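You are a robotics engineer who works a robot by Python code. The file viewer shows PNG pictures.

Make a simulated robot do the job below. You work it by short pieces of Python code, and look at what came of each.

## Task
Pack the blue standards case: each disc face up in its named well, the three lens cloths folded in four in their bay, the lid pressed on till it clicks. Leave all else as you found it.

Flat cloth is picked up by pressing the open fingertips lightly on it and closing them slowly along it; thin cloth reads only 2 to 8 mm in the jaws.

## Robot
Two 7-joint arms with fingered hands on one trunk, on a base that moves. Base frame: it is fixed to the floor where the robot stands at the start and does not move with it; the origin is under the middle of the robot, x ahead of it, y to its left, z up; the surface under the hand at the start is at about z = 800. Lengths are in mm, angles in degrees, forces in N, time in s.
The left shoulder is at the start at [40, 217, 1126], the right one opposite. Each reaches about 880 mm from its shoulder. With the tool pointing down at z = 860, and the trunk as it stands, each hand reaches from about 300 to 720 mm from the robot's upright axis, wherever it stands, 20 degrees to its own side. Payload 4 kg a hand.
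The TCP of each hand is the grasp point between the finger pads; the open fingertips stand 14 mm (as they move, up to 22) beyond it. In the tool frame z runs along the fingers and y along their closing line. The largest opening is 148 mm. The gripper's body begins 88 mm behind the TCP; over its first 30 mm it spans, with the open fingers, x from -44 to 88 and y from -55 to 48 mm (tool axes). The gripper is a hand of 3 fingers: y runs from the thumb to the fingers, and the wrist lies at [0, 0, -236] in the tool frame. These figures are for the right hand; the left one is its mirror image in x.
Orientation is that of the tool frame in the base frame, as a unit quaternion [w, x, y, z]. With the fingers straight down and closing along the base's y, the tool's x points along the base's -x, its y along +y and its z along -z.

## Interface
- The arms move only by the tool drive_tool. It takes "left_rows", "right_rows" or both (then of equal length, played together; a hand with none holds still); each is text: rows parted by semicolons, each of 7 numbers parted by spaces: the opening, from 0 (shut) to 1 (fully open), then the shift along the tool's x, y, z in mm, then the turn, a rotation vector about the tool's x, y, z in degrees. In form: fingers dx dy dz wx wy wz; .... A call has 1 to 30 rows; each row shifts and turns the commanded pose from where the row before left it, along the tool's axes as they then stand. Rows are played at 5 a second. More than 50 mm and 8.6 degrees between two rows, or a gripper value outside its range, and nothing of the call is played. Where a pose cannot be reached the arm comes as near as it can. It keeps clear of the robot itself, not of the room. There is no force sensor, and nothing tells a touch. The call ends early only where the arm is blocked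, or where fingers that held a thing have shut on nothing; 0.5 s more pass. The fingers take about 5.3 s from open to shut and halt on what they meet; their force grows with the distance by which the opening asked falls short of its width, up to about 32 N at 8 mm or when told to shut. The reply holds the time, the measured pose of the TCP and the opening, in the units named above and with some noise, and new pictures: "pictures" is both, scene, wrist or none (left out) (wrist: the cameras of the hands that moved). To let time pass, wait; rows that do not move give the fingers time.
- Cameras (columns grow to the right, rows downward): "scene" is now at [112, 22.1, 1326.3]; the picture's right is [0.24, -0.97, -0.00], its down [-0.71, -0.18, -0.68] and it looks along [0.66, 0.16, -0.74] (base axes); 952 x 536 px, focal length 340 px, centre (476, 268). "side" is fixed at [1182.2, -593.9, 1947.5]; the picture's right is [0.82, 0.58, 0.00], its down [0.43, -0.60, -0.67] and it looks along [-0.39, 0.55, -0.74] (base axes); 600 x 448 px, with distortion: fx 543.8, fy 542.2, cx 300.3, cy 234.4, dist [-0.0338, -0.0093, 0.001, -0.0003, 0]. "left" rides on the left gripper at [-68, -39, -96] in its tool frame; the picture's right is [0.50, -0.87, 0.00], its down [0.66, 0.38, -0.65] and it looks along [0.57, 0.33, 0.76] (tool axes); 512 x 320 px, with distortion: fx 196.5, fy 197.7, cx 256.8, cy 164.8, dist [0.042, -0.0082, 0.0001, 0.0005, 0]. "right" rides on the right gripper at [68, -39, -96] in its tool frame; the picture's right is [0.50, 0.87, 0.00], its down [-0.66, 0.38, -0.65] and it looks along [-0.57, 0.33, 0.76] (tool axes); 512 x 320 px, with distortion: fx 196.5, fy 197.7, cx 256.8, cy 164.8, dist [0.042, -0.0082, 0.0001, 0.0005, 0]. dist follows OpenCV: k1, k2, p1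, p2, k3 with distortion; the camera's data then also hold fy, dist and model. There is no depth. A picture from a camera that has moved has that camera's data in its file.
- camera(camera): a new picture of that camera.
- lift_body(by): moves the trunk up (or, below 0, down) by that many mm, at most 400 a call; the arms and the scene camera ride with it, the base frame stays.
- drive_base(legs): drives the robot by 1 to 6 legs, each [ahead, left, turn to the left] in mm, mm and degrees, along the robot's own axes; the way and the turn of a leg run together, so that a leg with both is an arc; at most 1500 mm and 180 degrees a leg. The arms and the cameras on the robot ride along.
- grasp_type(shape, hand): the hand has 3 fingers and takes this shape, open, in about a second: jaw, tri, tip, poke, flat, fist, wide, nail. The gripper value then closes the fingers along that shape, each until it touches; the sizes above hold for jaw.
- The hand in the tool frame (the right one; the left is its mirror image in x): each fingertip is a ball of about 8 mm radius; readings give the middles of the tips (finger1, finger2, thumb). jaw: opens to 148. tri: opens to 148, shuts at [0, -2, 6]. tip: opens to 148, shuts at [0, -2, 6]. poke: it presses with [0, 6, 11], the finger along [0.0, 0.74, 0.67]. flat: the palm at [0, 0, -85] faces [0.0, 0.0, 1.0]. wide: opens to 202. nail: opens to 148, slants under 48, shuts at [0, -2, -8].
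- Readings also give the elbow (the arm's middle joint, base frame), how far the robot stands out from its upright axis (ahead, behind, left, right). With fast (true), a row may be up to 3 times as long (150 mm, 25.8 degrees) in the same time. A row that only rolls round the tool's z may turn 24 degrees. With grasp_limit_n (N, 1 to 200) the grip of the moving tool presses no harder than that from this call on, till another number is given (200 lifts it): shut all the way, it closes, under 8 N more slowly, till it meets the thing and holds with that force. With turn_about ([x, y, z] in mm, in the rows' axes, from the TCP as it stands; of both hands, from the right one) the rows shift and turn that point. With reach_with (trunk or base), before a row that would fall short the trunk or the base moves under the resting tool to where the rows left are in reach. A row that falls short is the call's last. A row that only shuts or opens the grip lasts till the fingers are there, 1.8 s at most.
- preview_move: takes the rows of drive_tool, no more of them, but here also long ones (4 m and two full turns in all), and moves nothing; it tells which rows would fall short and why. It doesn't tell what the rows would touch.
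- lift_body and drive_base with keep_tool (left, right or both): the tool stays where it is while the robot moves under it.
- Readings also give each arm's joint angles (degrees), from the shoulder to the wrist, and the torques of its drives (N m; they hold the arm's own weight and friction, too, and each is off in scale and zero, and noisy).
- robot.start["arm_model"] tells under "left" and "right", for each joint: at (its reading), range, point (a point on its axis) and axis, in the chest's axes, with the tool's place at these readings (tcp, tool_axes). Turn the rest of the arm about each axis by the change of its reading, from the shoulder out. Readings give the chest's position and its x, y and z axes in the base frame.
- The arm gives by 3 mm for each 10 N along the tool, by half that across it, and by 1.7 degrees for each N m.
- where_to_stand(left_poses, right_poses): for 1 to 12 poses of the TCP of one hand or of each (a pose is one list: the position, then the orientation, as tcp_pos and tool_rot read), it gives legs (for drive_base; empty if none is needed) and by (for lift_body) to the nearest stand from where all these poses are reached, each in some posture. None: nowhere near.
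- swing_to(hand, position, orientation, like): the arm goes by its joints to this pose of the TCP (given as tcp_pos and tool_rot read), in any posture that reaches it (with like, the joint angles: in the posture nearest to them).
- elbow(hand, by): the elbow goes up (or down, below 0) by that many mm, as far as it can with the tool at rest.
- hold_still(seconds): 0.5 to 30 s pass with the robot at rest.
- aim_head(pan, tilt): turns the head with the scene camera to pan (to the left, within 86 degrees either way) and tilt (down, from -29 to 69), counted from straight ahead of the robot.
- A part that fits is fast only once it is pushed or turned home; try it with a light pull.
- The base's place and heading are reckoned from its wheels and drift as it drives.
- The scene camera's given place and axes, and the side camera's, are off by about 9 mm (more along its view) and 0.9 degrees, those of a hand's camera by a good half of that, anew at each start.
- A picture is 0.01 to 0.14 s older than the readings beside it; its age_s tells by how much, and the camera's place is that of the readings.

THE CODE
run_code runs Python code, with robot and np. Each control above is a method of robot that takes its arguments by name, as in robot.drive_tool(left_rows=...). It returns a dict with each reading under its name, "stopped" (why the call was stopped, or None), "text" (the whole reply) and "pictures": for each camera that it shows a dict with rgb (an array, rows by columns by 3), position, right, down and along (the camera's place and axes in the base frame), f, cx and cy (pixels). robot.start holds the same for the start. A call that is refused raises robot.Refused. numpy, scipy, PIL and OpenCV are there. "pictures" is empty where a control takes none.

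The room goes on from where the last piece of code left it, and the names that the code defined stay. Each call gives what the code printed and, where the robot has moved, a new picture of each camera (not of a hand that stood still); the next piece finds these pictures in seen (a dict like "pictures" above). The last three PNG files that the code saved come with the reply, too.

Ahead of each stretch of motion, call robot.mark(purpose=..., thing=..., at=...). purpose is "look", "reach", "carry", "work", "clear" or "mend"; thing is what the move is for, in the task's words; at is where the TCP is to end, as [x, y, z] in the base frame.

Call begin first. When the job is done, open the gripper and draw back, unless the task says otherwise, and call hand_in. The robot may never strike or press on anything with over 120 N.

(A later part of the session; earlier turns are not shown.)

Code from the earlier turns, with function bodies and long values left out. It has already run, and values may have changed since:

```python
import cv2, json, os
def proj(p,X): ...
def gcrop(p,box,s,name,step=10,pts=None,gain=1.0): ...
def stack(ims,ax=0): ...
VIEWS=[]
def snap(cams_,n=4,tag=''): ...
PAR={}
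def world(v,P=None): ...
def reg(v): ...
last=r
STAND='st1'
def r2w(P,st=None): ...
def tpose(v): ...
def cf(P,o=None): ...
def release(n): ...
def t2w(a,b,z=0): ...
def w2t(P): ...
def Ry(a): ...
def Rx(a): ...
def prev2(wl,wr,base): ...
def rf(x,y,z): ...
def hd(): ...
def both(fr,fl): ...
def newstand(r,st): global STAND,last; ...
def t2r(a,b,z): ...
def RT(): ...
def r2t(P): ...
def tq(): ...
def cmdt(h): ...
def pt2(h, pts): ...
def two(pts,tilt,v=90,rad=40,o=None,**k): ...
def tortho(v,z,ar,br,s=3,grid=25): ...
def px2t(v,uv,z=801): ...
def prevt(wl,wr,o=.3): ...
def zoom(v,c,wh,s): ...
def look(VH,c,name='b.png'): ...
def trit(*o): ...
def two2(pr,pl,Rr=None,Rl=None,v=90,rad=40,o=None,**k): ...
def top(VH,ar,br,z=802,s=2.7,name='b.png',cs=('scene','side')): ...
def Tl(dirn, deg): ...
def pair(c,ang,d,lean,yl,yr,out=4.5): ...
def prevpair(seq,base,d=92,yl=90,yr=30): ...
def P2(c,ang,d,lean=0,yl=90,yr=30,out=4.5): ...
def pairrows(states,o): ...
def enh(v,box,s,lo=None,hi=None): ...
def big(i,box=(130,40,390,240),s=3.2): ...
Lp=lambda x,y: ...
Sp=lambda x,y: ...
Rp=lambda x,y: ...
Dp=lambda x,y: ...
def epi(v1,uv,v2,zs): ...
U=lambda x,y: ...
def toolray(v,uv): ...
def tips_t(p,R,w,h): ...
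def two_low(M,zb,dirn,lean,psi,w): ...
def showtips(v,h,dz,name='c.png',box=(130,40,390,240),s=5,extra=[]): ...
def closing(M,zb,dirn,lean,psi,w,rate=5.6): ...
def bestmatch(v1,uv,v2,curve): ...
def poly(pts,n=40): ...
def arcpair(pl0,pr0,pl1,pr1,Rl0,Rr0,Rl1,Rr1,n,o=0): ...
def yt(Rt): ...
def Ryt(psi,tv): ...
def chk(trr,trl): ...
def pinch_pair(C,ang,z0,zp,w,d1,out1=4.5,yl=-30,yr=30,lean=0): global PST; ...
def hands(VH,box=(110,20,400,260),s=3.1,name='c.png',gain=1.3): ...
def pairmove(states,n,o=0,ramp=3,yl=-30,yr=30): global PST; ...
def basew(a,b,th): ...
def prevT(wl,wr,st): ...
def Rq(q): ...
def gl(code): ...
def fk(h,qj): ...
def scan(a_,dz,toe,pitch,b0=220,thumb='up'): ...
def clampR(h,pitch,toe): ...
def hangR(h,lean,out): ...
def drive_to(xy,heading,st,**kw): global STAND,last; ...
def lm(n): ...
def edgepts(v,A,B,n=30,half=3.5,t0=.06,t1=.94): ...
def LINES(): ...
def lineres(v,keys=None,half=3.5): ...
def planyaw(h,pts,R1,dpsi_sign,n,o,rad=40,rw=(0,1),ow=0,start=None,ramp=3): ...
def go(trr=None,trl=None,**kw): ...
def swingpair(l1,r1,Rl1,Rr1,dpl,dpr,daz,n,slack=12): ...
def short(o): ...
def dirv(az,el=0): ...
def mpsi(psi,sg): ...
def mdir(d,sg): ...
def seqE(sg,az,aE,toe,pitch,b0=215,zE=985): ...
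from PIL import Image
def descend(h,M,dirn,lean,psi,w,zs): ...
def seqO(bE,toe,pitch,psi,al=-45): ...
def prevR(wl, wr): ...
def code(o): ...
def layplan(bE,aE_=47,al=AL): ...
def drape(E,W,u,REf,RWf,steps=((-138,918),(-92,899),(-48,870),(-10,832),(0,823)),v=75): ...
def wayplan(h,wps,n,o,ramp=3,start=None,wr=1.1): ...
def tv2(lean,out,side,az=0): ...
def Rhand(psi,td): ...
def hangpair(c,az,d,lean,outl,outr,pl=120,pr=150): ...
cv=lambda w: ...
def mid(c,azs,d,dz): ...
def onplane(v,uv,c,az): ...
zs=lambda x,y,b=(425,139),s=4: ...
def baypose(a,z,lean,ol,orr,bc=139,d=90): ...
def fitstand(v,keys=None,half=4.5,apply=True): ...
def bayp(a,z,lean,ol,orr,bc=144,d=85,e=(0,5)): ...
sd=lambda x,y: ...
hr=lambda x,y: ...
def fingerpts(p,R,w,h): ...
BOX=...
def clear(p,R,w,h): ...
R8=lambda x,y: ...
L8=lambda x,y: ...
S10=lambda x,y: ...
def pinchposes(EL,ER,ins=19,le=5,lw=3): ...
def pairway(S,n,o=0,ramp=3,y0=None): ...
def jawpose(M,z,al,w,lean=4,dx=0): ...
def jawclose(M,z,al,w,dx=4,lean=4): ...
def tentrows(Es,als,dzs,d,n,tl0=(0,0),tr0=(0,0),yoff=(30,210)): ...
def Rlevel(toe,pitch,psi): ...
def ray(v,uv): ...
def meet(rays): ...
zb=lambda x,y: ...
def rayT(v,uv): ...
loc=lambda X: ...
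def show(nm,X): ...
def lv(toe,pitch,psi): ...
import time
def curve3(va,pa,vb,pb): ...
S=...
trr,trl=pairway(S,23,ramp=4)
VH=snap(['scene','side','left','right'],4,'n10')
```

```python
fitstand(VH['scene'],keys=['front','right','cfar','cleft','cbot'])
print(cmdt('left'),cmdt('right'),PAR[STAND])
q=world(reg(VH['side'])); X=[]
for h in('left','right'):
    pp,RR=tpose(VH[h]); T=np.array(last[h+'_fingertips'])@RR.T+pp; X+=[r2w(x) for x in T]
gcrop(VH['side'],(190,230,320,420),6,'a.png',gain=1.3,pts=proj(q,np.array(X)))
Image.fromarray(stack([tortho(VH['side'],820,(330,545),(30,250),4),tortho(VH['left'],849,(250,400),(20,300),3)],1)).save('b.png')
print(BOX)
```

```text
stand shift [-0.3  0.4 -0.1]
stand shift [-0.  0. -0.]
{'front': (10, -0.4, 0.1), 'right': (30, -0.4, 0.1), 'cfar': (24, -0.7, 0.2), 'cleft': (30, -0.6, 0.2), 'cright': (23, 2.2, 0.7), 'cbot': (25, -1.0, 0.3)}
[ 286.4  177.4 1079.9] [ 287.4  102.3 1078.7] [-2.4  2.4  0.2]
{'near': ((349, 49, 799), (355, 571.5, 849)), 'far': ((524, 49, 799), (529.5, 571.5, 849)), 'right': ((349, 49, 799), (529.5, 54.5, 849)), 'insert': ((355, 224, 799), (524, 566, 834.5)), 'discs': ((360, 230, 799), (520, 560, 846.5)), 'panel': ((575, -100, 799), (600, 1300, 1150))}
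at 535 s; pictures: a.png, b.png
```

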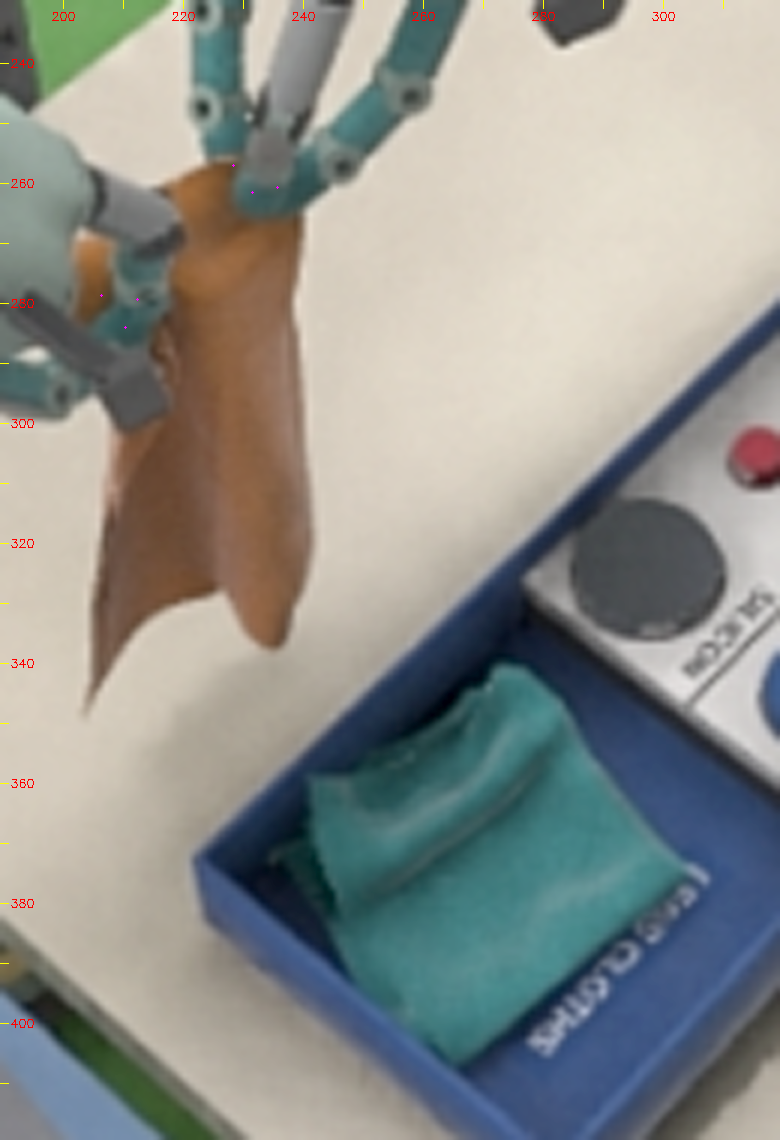

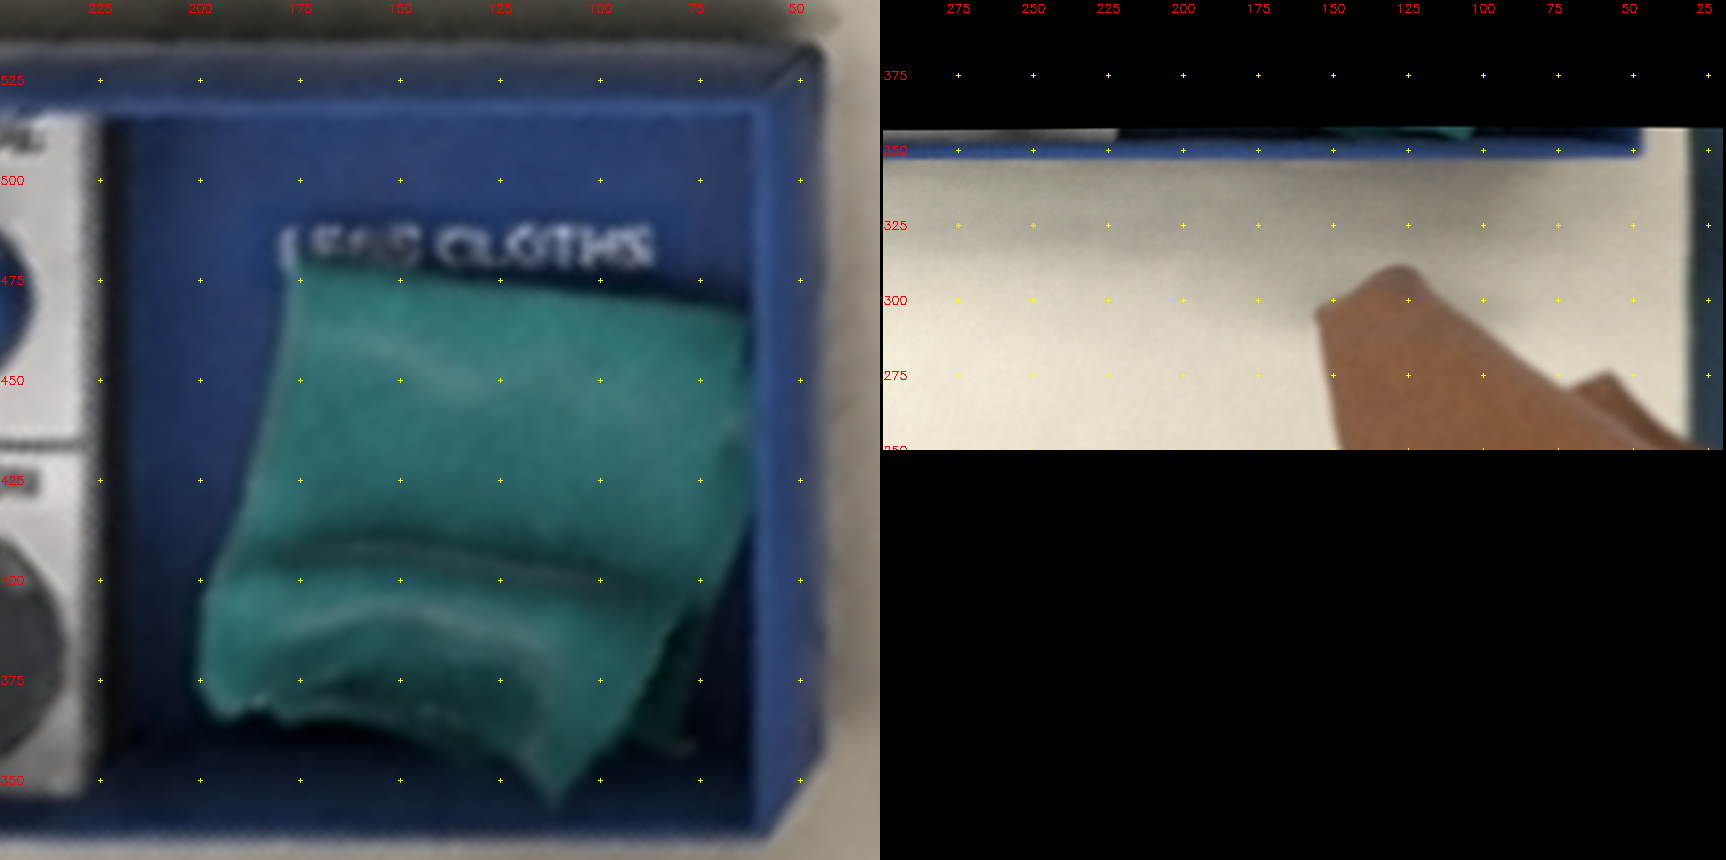

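```python
def bayq(a,z,lean,ol,orr,bc=149,d=76,e=(0,2.5),pl=30,az=0):
    L,R_=hangpair((a,bc,z),az,d,lean,ol,orr,pl,150); de=np.array([e[0],0,e[1]])
    return (L[0]+de,)+L[1:],(R_[0]-de,)+R_[1:]
SS=[bayq(330,1100,2,32,32,145),bayq(378,1092,4,32,32),bayq(382,1062,5,32,32),bayq(404,1051,10,31,31),bayq(440,1021,17,30,30),bayq(478,981,25,28,28),bayq(507,947,31,26,26),
    bayq(501,931,30,25,24),bayq(472,903,26,23,20),bayq(442,877,20,20,15),bayq(412,856,13,18,12)]
print(code(prevt([cv(s[0]) for s in SS],[cv(s[1]) for s in SS],0)))
for s in SS: print(s[0][0].round(),[clear(*cv(s[i]),18,h) for i,h in enumerate(('left','right'))])
```

```text
ok
[ 330.  183. 1102.] [('panel', 148.7), ('panel', 147.7)]
[ 378.  187. 1094.] [('panel', 103.9), ('panel', 102.8)]
[ 382.  187. 1064.] [('panel', 97.8), ('panel', 97.8)]
[ 404.  187. 1054.] [('panel', 84.6), ('panel', 84.6)]
[ 440.  187. 1024.] [('panel', 61.7), ('panel', 61.7)]
[478. 187. 984.] [('panel', 39.7), ('panel', 39.7)]
[507. 187. 950.] [('panel', 23.3), ('panel', 23.3)]
[501. 187. 934.] [('panel', 27.4), ('panel', 27.5)]
[472. 187. 906.] [('panel', 48.4), ('panel', 48.7)]
[442. 187. 880.] [('discs', 29.0), ('right', 33.5)]
[412. 187. 858.] [('discs', 12.2), ('near', 14.1)]
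at 535 s; pictures: scene, side
```

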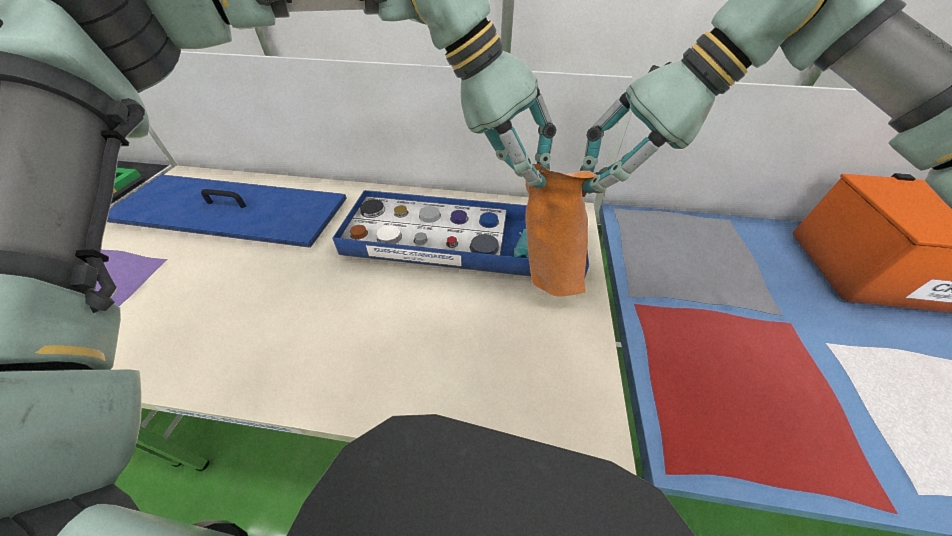

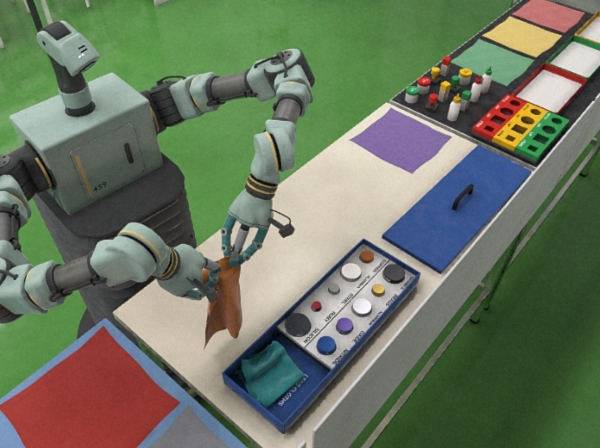

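```python
trr,trl=pairway([bayq(328,1099,1,32,32,144),bayq(374,1094,2,32,32),bayq(383,1068,3,32,32)],16,ramp=5)
chk(trr,trl)
robot.mark(purpose='carry',thing='orange lens cloth',at=[float(x) for x in trl[-1][1]])
r=go(trr,trl)
time.sleep(2)
def bayview(tag,sb=(220,250,340,430),scb=(490,120,640,300)):
    VH=snap(['scene','side','left','right'],4,tag)
    A=cv2.resize(VH['scene']['rgb'][scb[1]:scb[3],scb[0]:scb[2]],None,fx=5,fy=5,interpolation=cv2.INTER_CUBIC)
    B=cv2.resize(VH['side']['rgb'][sb[1]:sb[3],sb[0]:sb[2]],None,fx=5,fy=5,interpolation=cv2.INTER_CUBIC)
    Image.fromarray((255*(stack([A,B],1)/255.)**(1/1.25)).astype(np.uint8)).save('a.png')
    hands(VH,(90,0,430,230),2.7)
    return VH
VH=bayview('n11')
```

```text
right max step 12.3 max turn 0.3 16
left max step 12.3 max turn 0.3 16
dist [75. 75. 75. 76. 76. 76. 76. 76. 76. 76. 76. 76. 76. 76. 76. 76.]
right t 539.4 tcp [ 764.  -172.5 1065.7] err [0.9 1.3 0.2] [-0.   0.2 -0.1] w 0.0 tips [[6.2, 1.9, 7.5], [-8.3, 6.2, 8.0], [-0.1, -5.9, 6.7]] q [100, 12, -78, 45, -100, 107, -63]
left t 539.4 tcp [ 770.4  -97.4 1070.1] err [-0.   0.8 -0.4] [ 0.1  0.3 -0.2] w 0.0 tips [[-6.0, 4.6, 8.1], [10.6, 7.0, 7.4], [0.7, -5.1, 8.3]] q [113, 22, -108, 62, -68, 81, -44]
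["left joints allow a turn about the tool's z of: [130.0, -230.0]", "right joints allow a turn about the tool's z of: [240.0, -100.0]"]
at 539 s; pictures: scene, right, left, side, a.png, c.png
```

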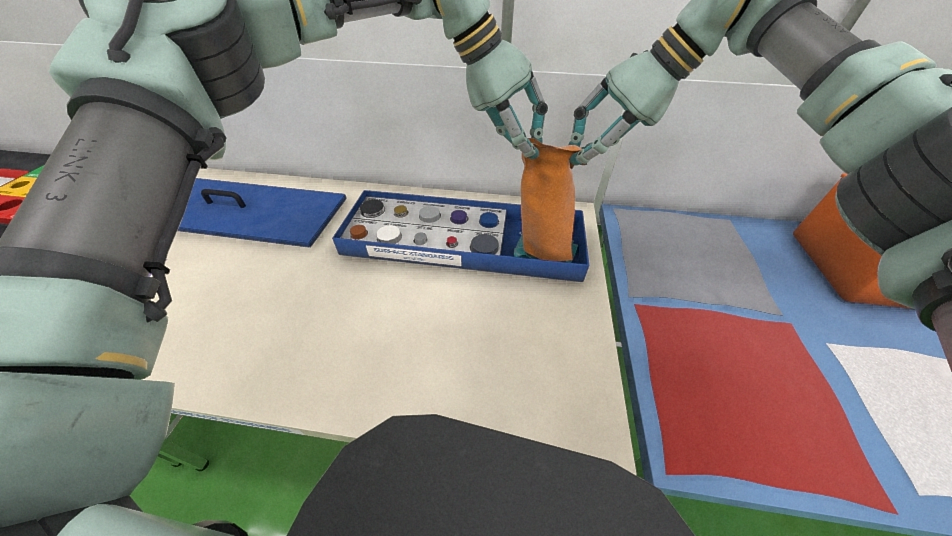

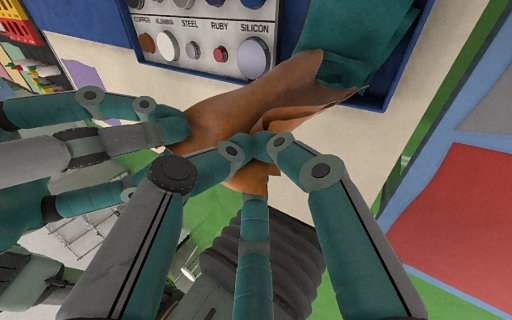

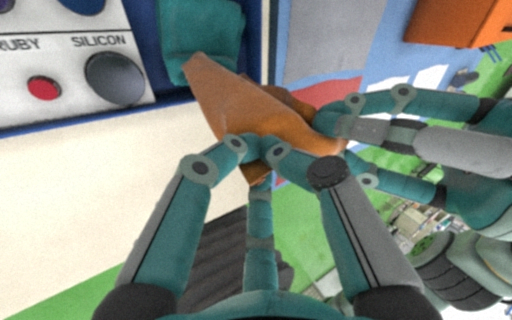

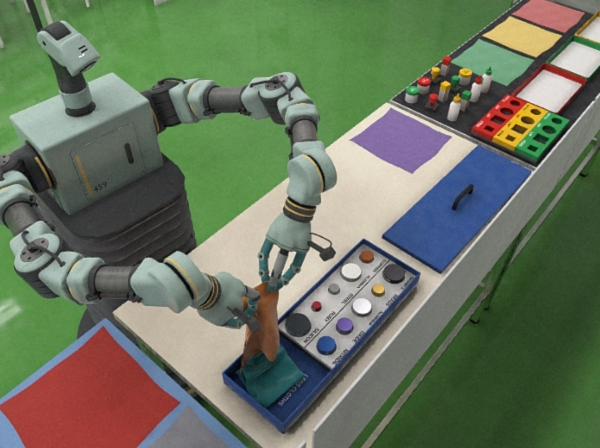

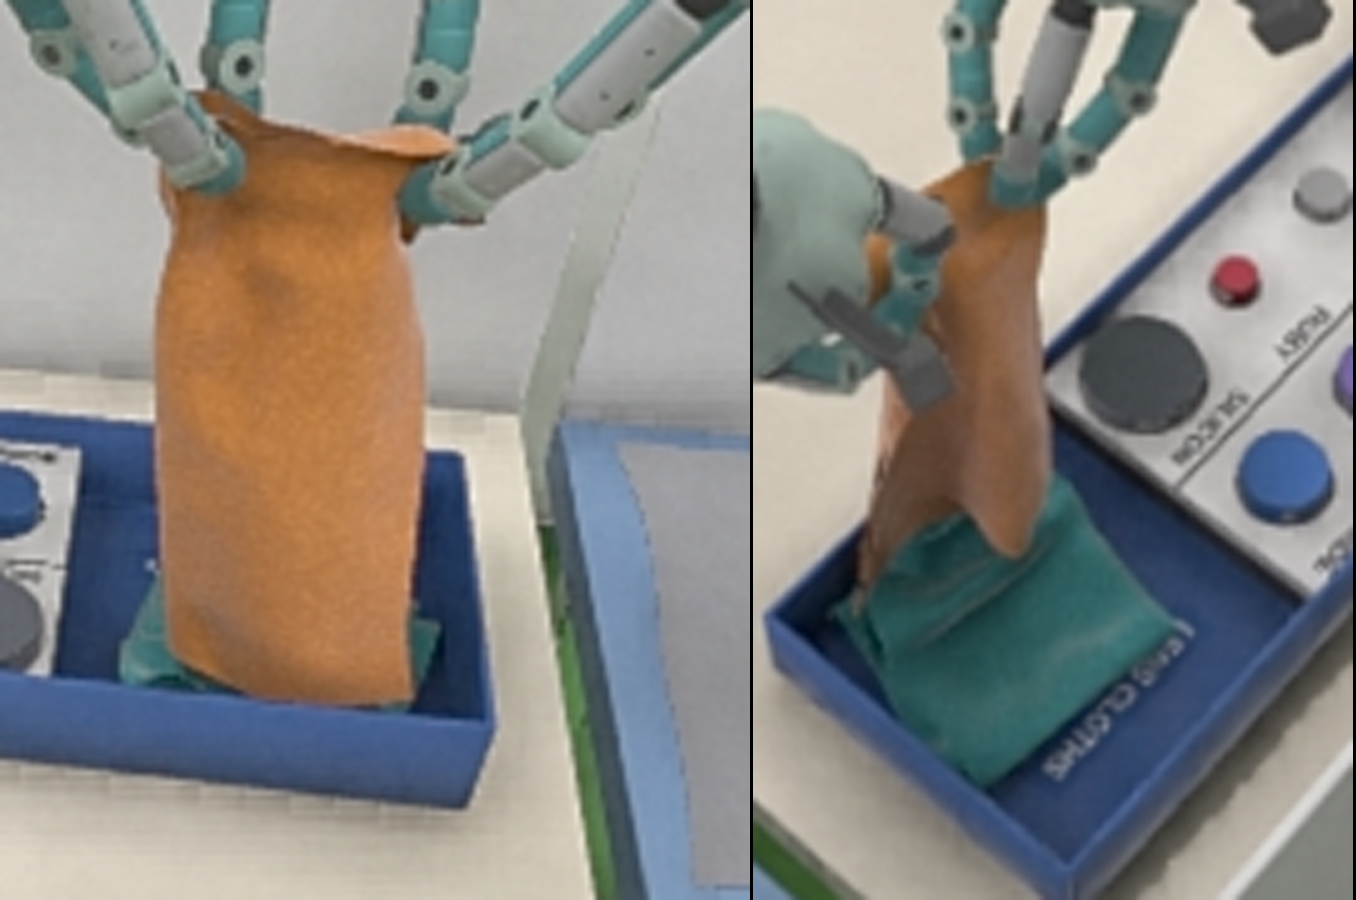

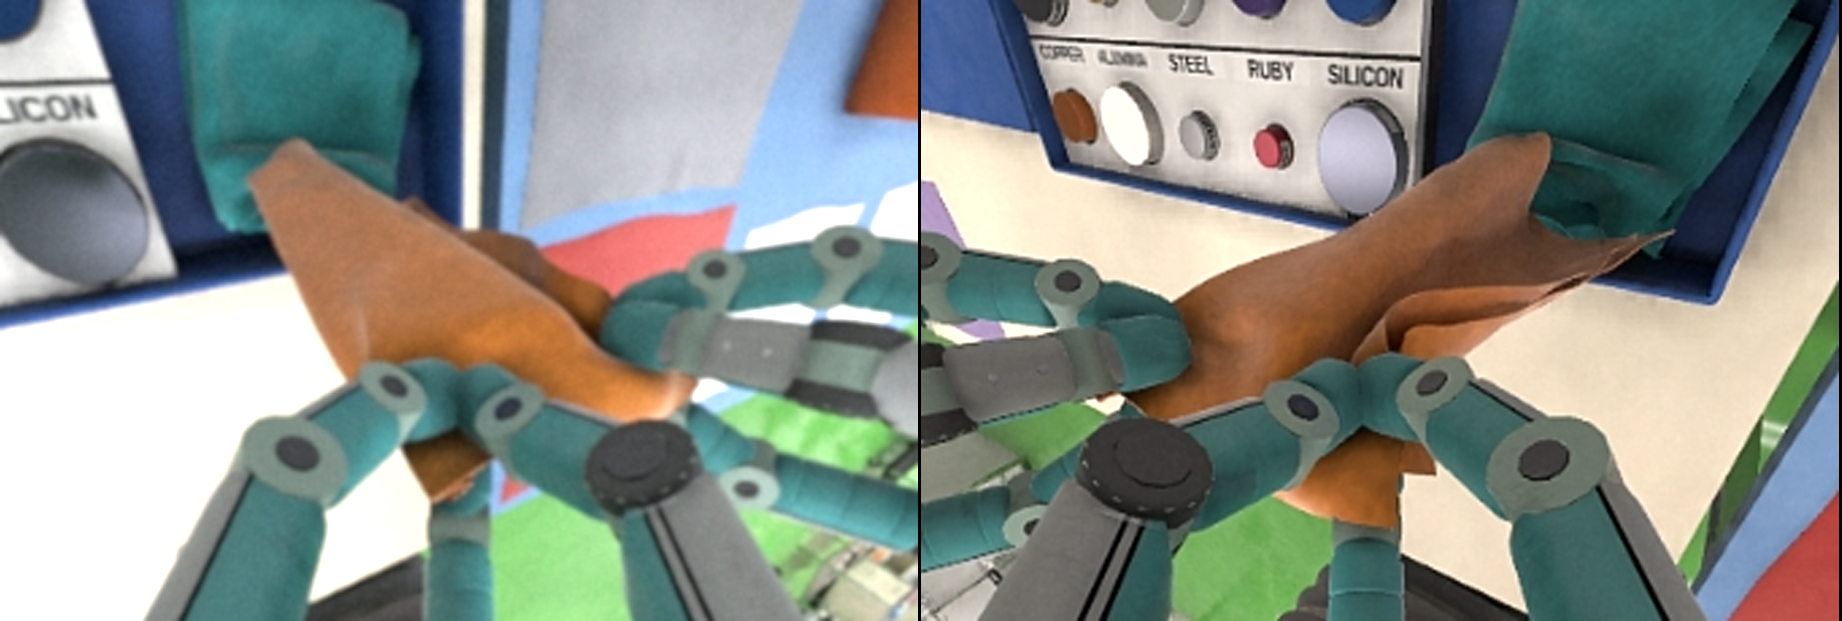

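```python
print('P',trit((VH['scene'],(572,259)),(VH['side'],(240.7,372))),trit((VH['scene'],(572,259)),(VH['right'],(368,85.5))))
print('E',trit((VH['scene'],(523.6,250.6)),(VH['left'],(182.3,66.6))))
print('E2',trit((VH['left'],(199.6,51.5)),(VH['right'],(320.6,49.6))),trit((VH['side'],(271.6,360.6)),(VH['right'],(320.6,49.6))))
curve3(VH['scene'],[(540,259),(548,260),(556,260.3),(564,260.3)],VH['right'],[(321,58),(315.5,78),(325,86),(340,89),(355,89),(368,86)])
curve3(VH['side'],[(261,351.5),(255,353),(250,357),(245,364)],VH['right'],[(321,58),(315.5,78),(325,86),(340,89),(355,89),(368,86)])
```

```text
P (array([374.6,  79. , 840. ]), np.float64(1.2)) (array([376.2,  77.4, 837.5]), np.float64(1.0))
E (array([393. , 172.8, 831. ]), np.float64(0.7))
E2 (array([412.7, 147.3, 846.6]), np.float64(0.6)) (array([414. , 143.3, 854.3]), np.float64(1.3))
(540, 259) [321.5  83.1] [369.7 140.  834.1] 0.2
(548, 260) [332.1  87.4] [366.8 123.7 836.2] 0.2
(556, 260.3) [342.3  89. ] [367.2 108.5 837.6] 0.2
(564, 260.3) [355.3  88.9] [369.9  92.3 837.3] 0.1
(261, 351.5) [316.6  78.9] [379.  143.8 851.6] 0.0
(255, 353) [324.5  85.6] [374.1 129.5 858.2] 0.2
(250, 357) [334.6  87.9] [372.8 115.5 857.7] 0.1
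(245, 364) [347.5  89. ] [369.1 101.6 840.6] 0.1
at 539 s; pictures: none, as the robot has not moved
```

```python
trr,trl=pairway([bayq(388,1060,4,32,32,159),bayq(398,1047,8,32,32,160),bayq(418,1032,13,31,31,155),bayq(446,1010,19,30,30,148,e=(0,1.5))],13,ramp=4)
chk(trr,trl)
robot.mark(purpose='work',thing='orange lens cloth',at=[float(x) for x in t2r(507,180,945)])
r=go(trr,trl)
time.sleep(1)
VH=bayview('n12')
```

```text
right max step 10.0 max turn 2.5 13
left max step 10.0 max turn 2.5 13
dist [76. 76. 76. 76. 76. 76. 76. 76. 76. 76. 76. 76. 76.]
right t 542.5 tcp [ 825.6 -178.9 1008.7] err [-0.2  1.9  0.2] [0.1 0.  0.1] w 0.0 tips [[6.2, 1.9, 7.5], [-8.3, 6.2, 8.0], [-0.1, -5.9, 6.7]] q [92, 14, -75, 51, -106, 85, -54]
left t 542.5 tcp [ 832.9 -104.5 1011.8] err [-0.1  0.7  0.3] [-0.3  0.2  0.1] w 0.0 tips [[-6.0, 4.6, 8.1], [10.6, 7.0, 7.4], [0.7, -5.1, 8.3]] q [108, 22, -110, 67, -77, 59, -32]
["left joints allow a turn about the tool's z of: [140.0, -220.0]", "right joints allow a turn about the tool's z of: [240.0, -110.0]"]
at 543 s; pictures: scene, right, left, side, a.png, c.png
```

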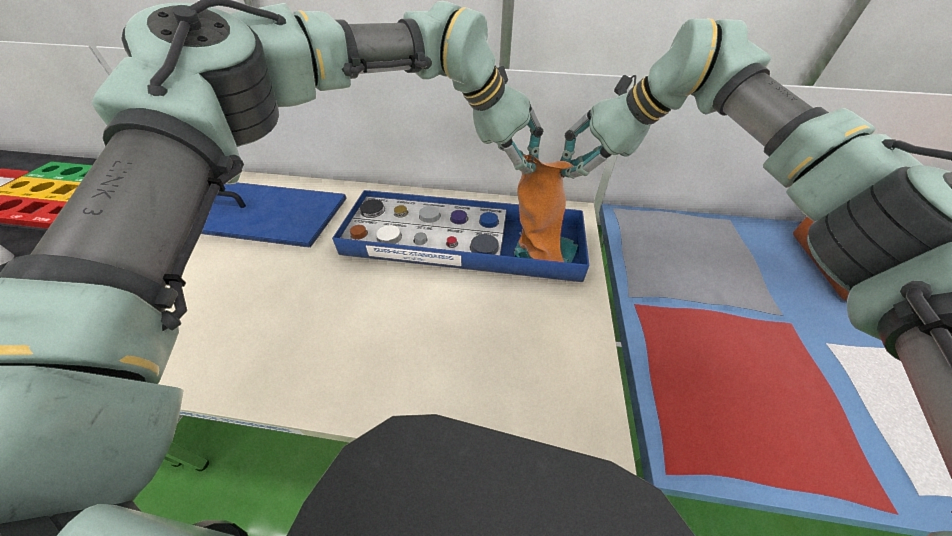

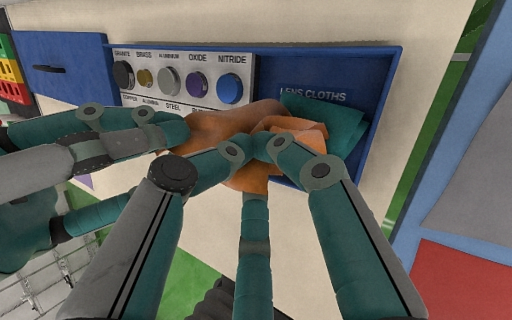

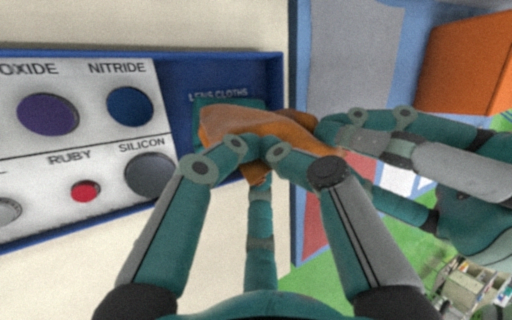

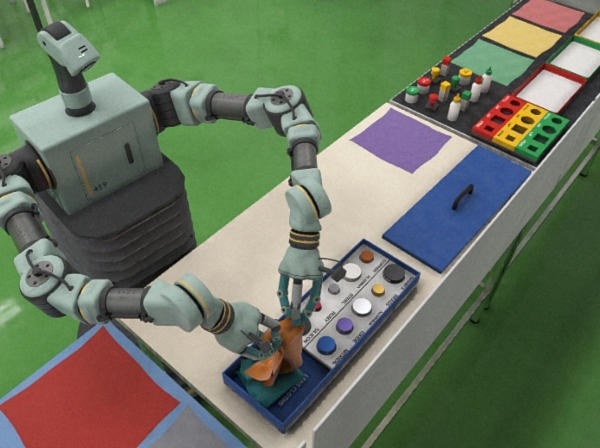

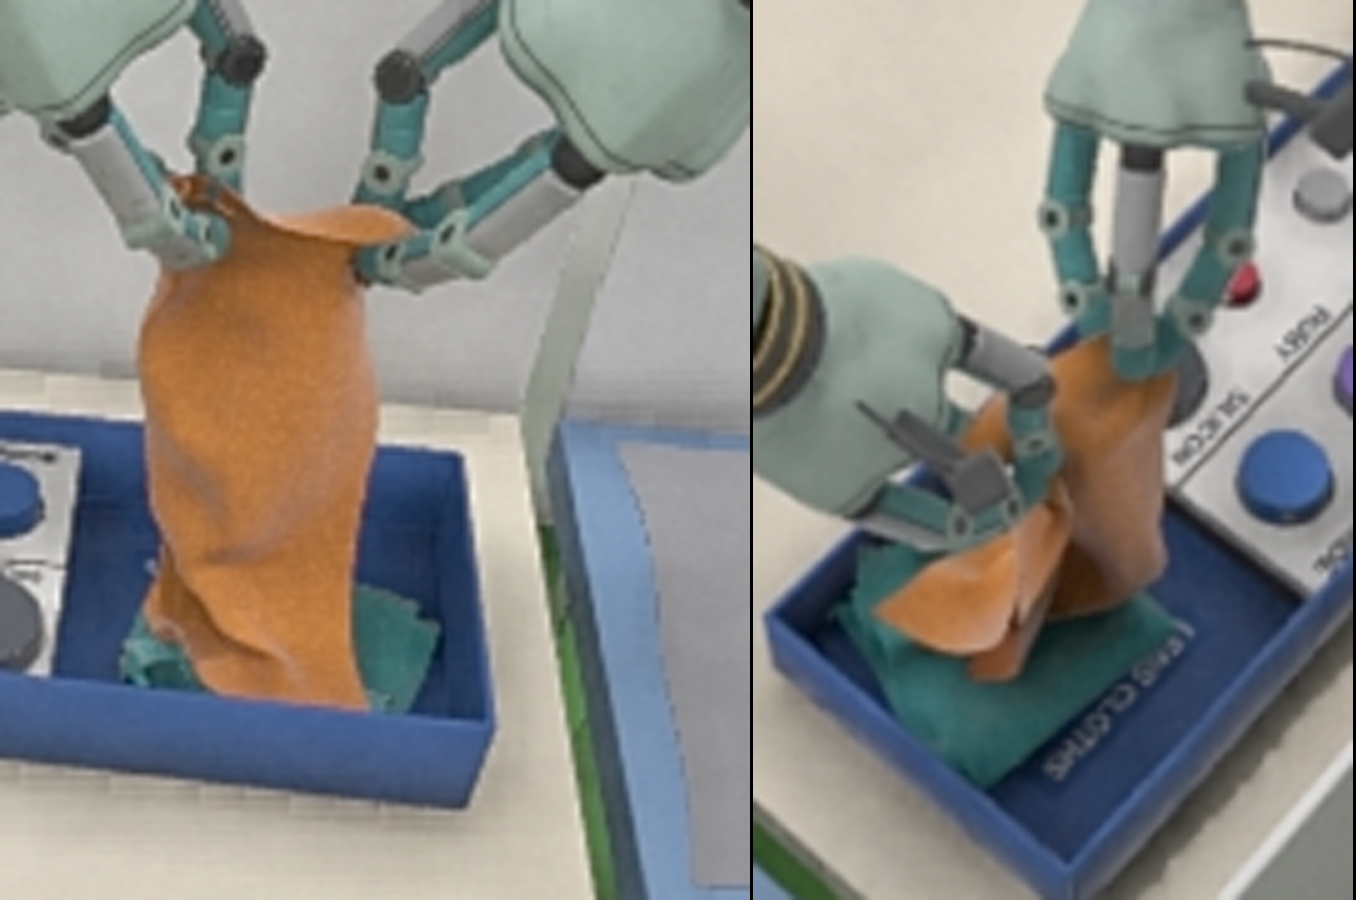

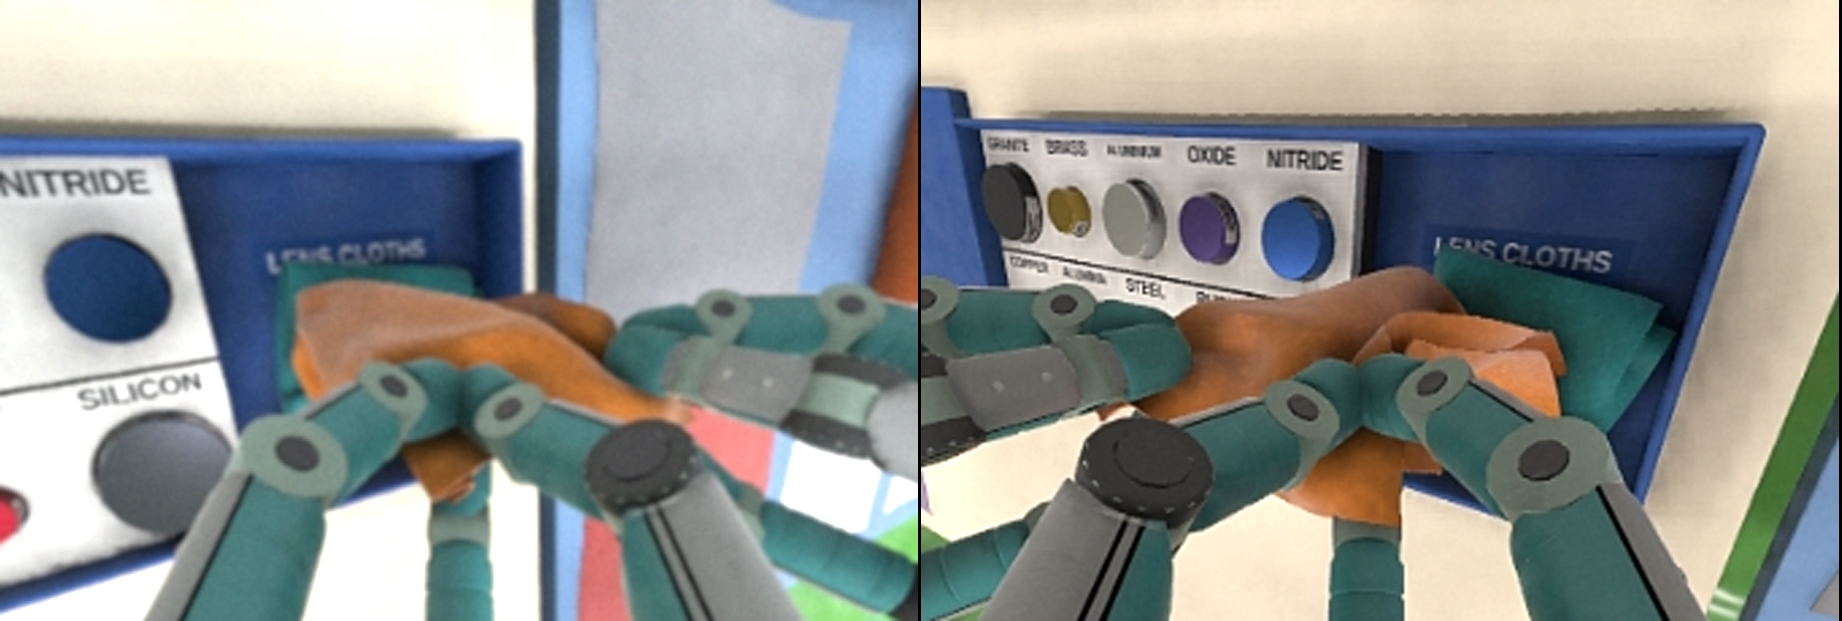

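```python
VH=snap(['scene','side','left','right'],6,'n13')
gcrop(VH['scene'],(505,150,590,275),8,'a.png',gain=1.3,step=5)
gcrop(VH['side'],(232,315,315,405),11,'b.png',gain=1.4,step=5)
gcrop(VH['right'],(240,85,380,185),8,'c.png',gain=1.4,step=5)
```

```text
at 543 s; pictures: a.png, b.png, c.png
```

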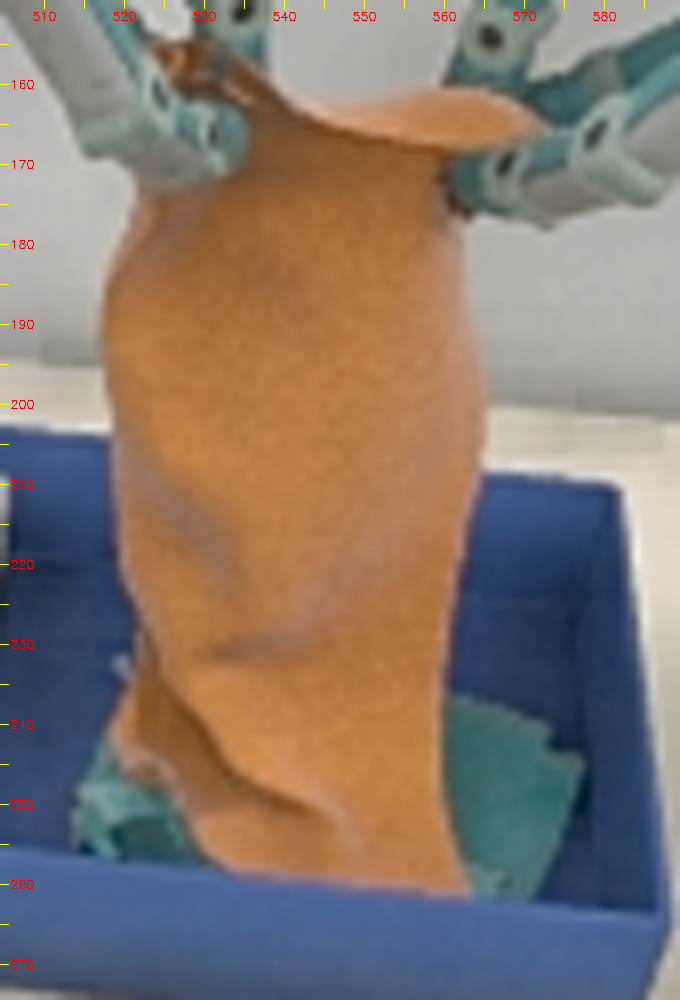

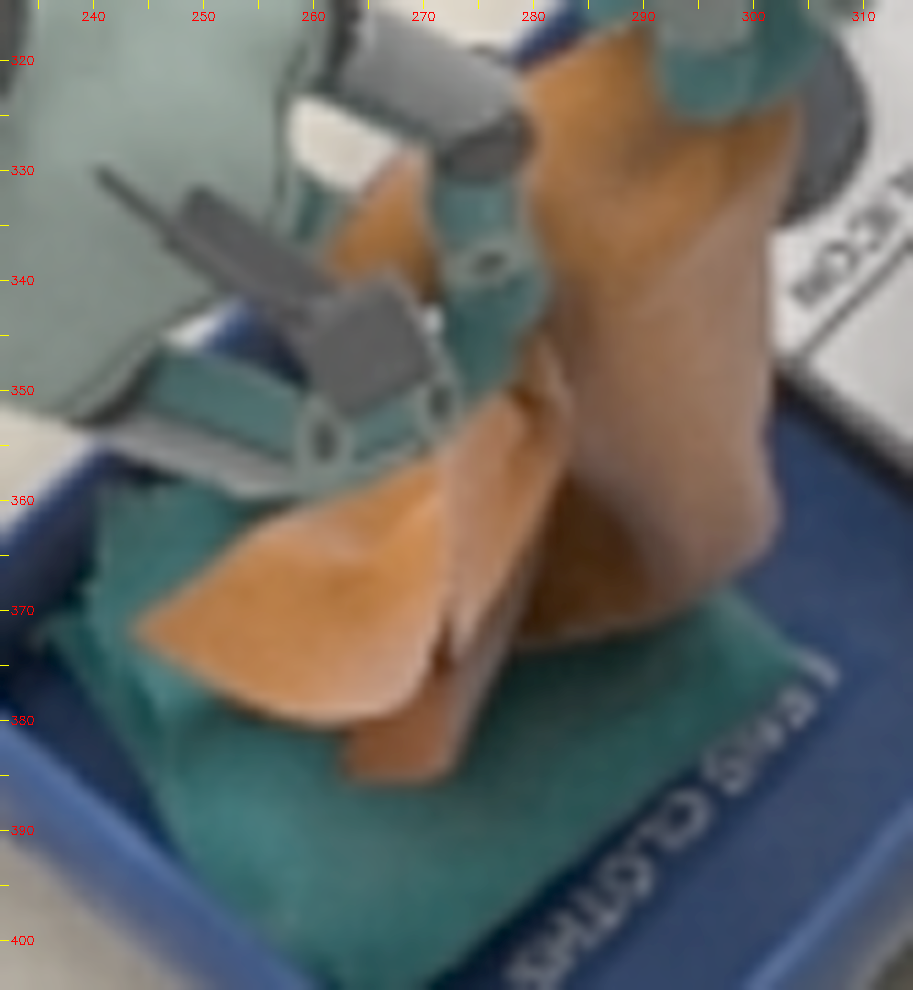

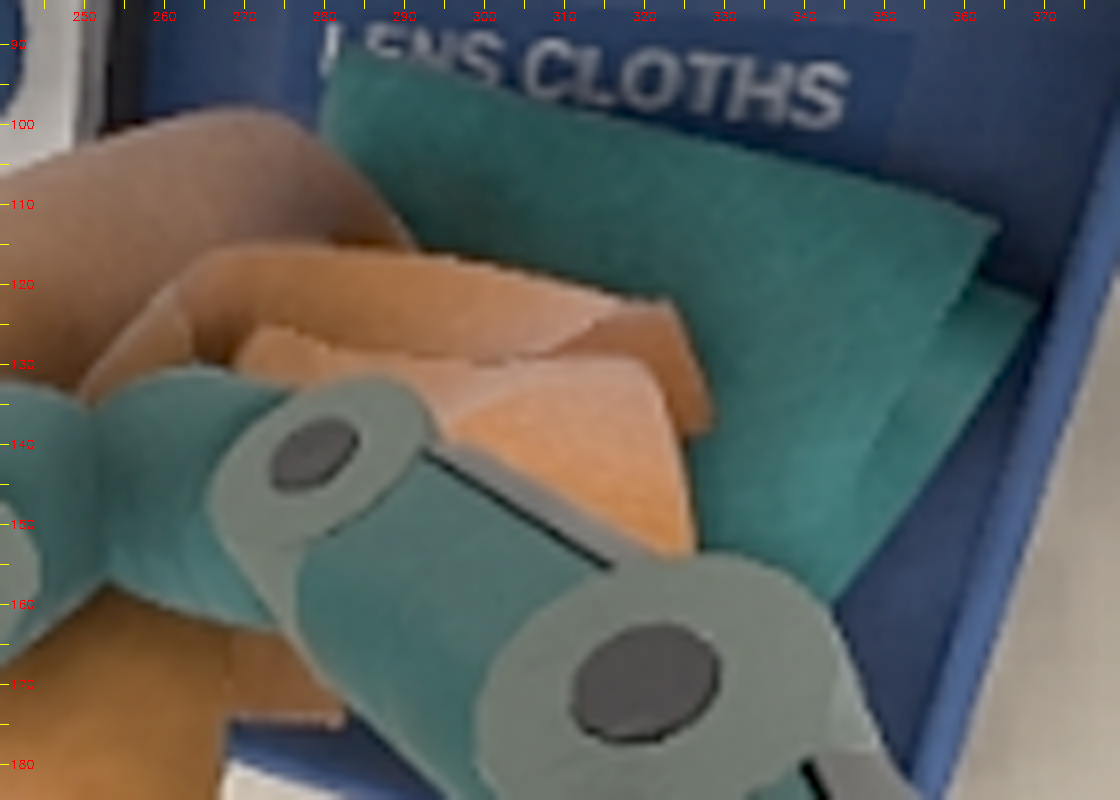

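```python
print('Q',trit((VH['side'],(262.5,385)),(VH['right'],(328.5,138.5))))
print('Qknee',trit((VH['side'],(272,385.5)),(VH['right'],(323,122.5))))
print('P',trit((VH['side'],(243.5,372)),(VH['scene'],(564,264))))
print('Pknee',trit((VH['side'],(269,379)),(VH['right'],(320,130))))
print('E',px2t(VH['scene'],(518.5,243),828),px2t(VH['scene'],(521,247),828),trit((VH['scene'],(518.5,243)),(VH['left'],(199,130))))
print('fold bulge',trit((VH['side'],(301,364)),(VH['left'],(202,109))),trit((VH['right'],(273,99)),(VH['left'],(203,107))))
gcrop(VH['left'],(170,80,330,180),7,'c.png',gain=1.2,step=5)
V9=[v for v in VIEWS if v['tag']=='n11']; V9={v['cam']:v for v in V9}
gcrop(V9['right'],(240,35,380,145),8,'b.png',gain=1.4,step=5)
gcrop(V9['side'],(225,300,300,390),11,'a.png',gain=1.4,step=5)
```

```text
Q (array([424. ,  99.1, 814.3]), np.float64(0.4))
Qknee (array([446.7, 107.6, 829.8]), np.float64(0.8))
P (array([373.1,  90.1, 824. ]), np.float64(0.3))
Pknee (array([442.3, 104. , 860.1]), np.float64(0.8))
E [[418.  185.7]] [[406.2 179.7]] (array([432.1, 183.2, 816. ]), np.float64(1.4))
fold bulge (array([465.6, 179.6, 849.2]), np.float64(0.7)) (array([468.9, 177.3, 848.3]), np.float64(1.5))
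at 543 s; pictures: c.png, b.png, a.png
```

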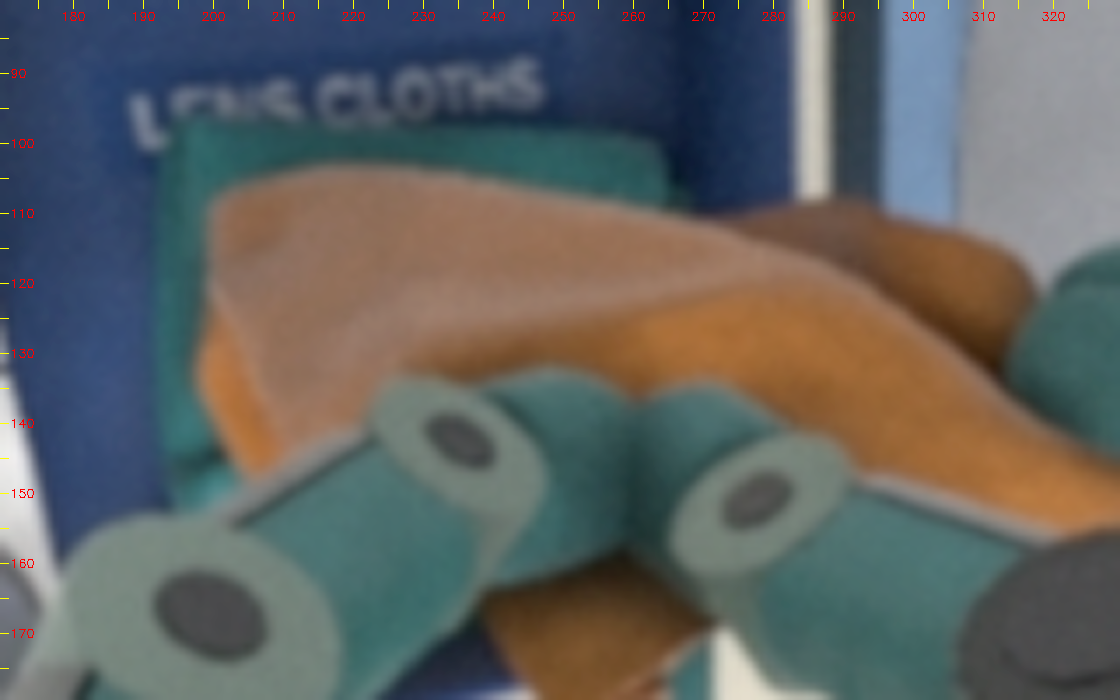

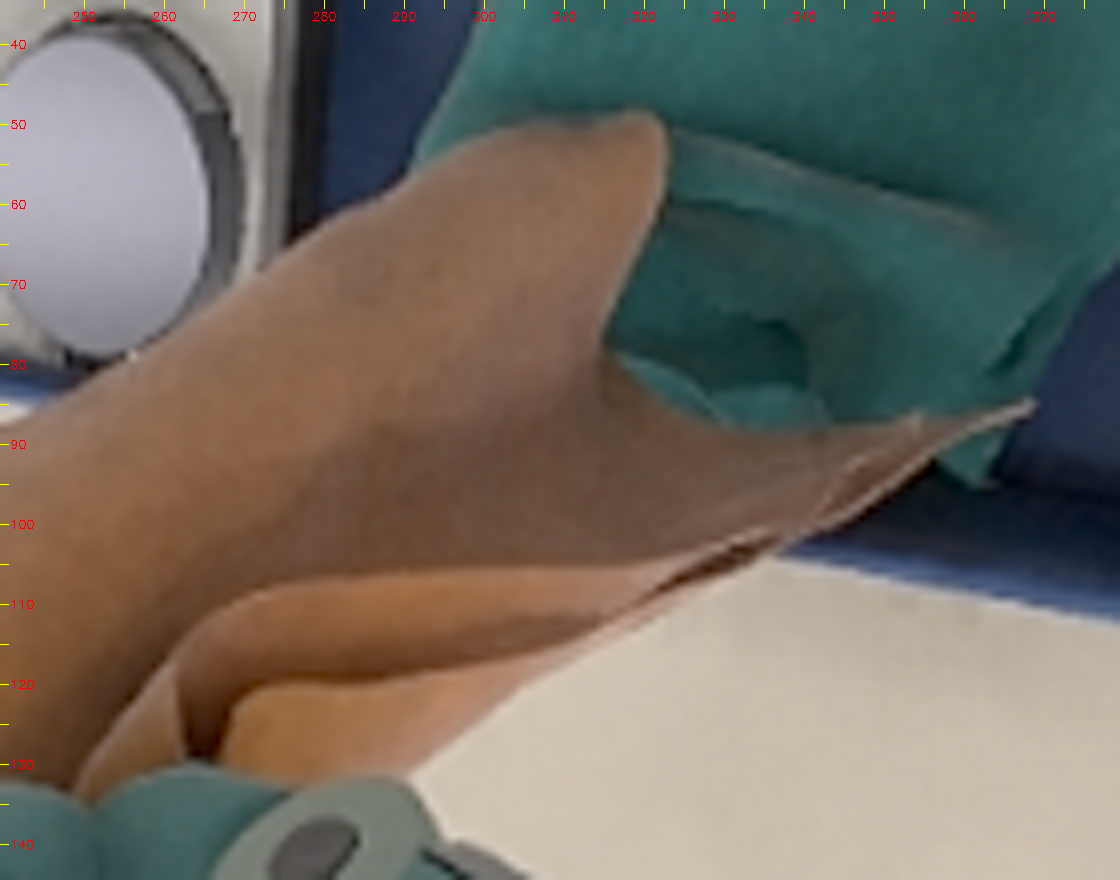

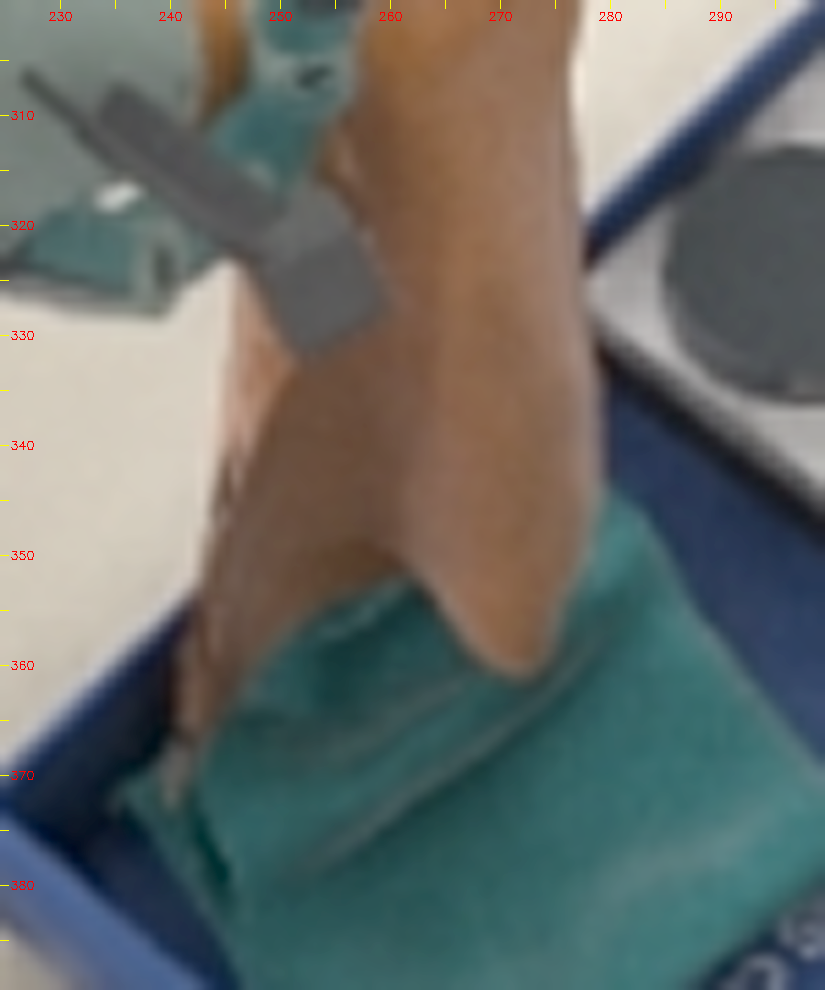

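```python
trr,trl=pairway([bayq(424,1042,13,27,29,151),bayq(400,1067,7,23,28,153),bayq(378,1072,3,20,27,154)],12,ramp=4)
chk(trr,trl)
robot.mark(purpose='mend',thing='orange lens cloth',at=[float(x) for x in trl[-1][1]])
r=go(trr,trl)
time.sleep(1.5)
VH=bayview('n14')
```

```text
right max step 12.2 max turn 2.0 12
left max step 12.2 max turn 2.5 12
dist [76. 76. 76. 76. 76. 76. 76. 76. 76. 76. 76. 76.]
right t 545.5 tcp [ 758.3 -166.4 1070. ] err [-0.3  2.   0.5] [-0.2 -0.1 -0.1] w 0.0 tips [[6.2, 1.9, 7.5], [-8.3, 6.2, 8.0], [-0.1, -5.9, 6.7]] q [103, 11, -82, 46, -102, 108, -61]
left t 545.5 tcp [ 765.7  -92.5 1074.7] err [-0.2  0.2  0.2] [-0.1 -0.2 -0.2] w 0.0 tips [[-6.0, 4.6, 8.1], [10.6, 7.0, 7.4], [0.7, -5.1, 8.3]] q [118, 16, -114, 59, -74, 90, -44]
["left joints allow a turn about the tool's z of: [120.0, -230.0]", "right joints allow a turn about the tool's z of: [240.0, -110.0]"]
at 546 s; pictures: scene, right, left, side, a.png, c.png
```

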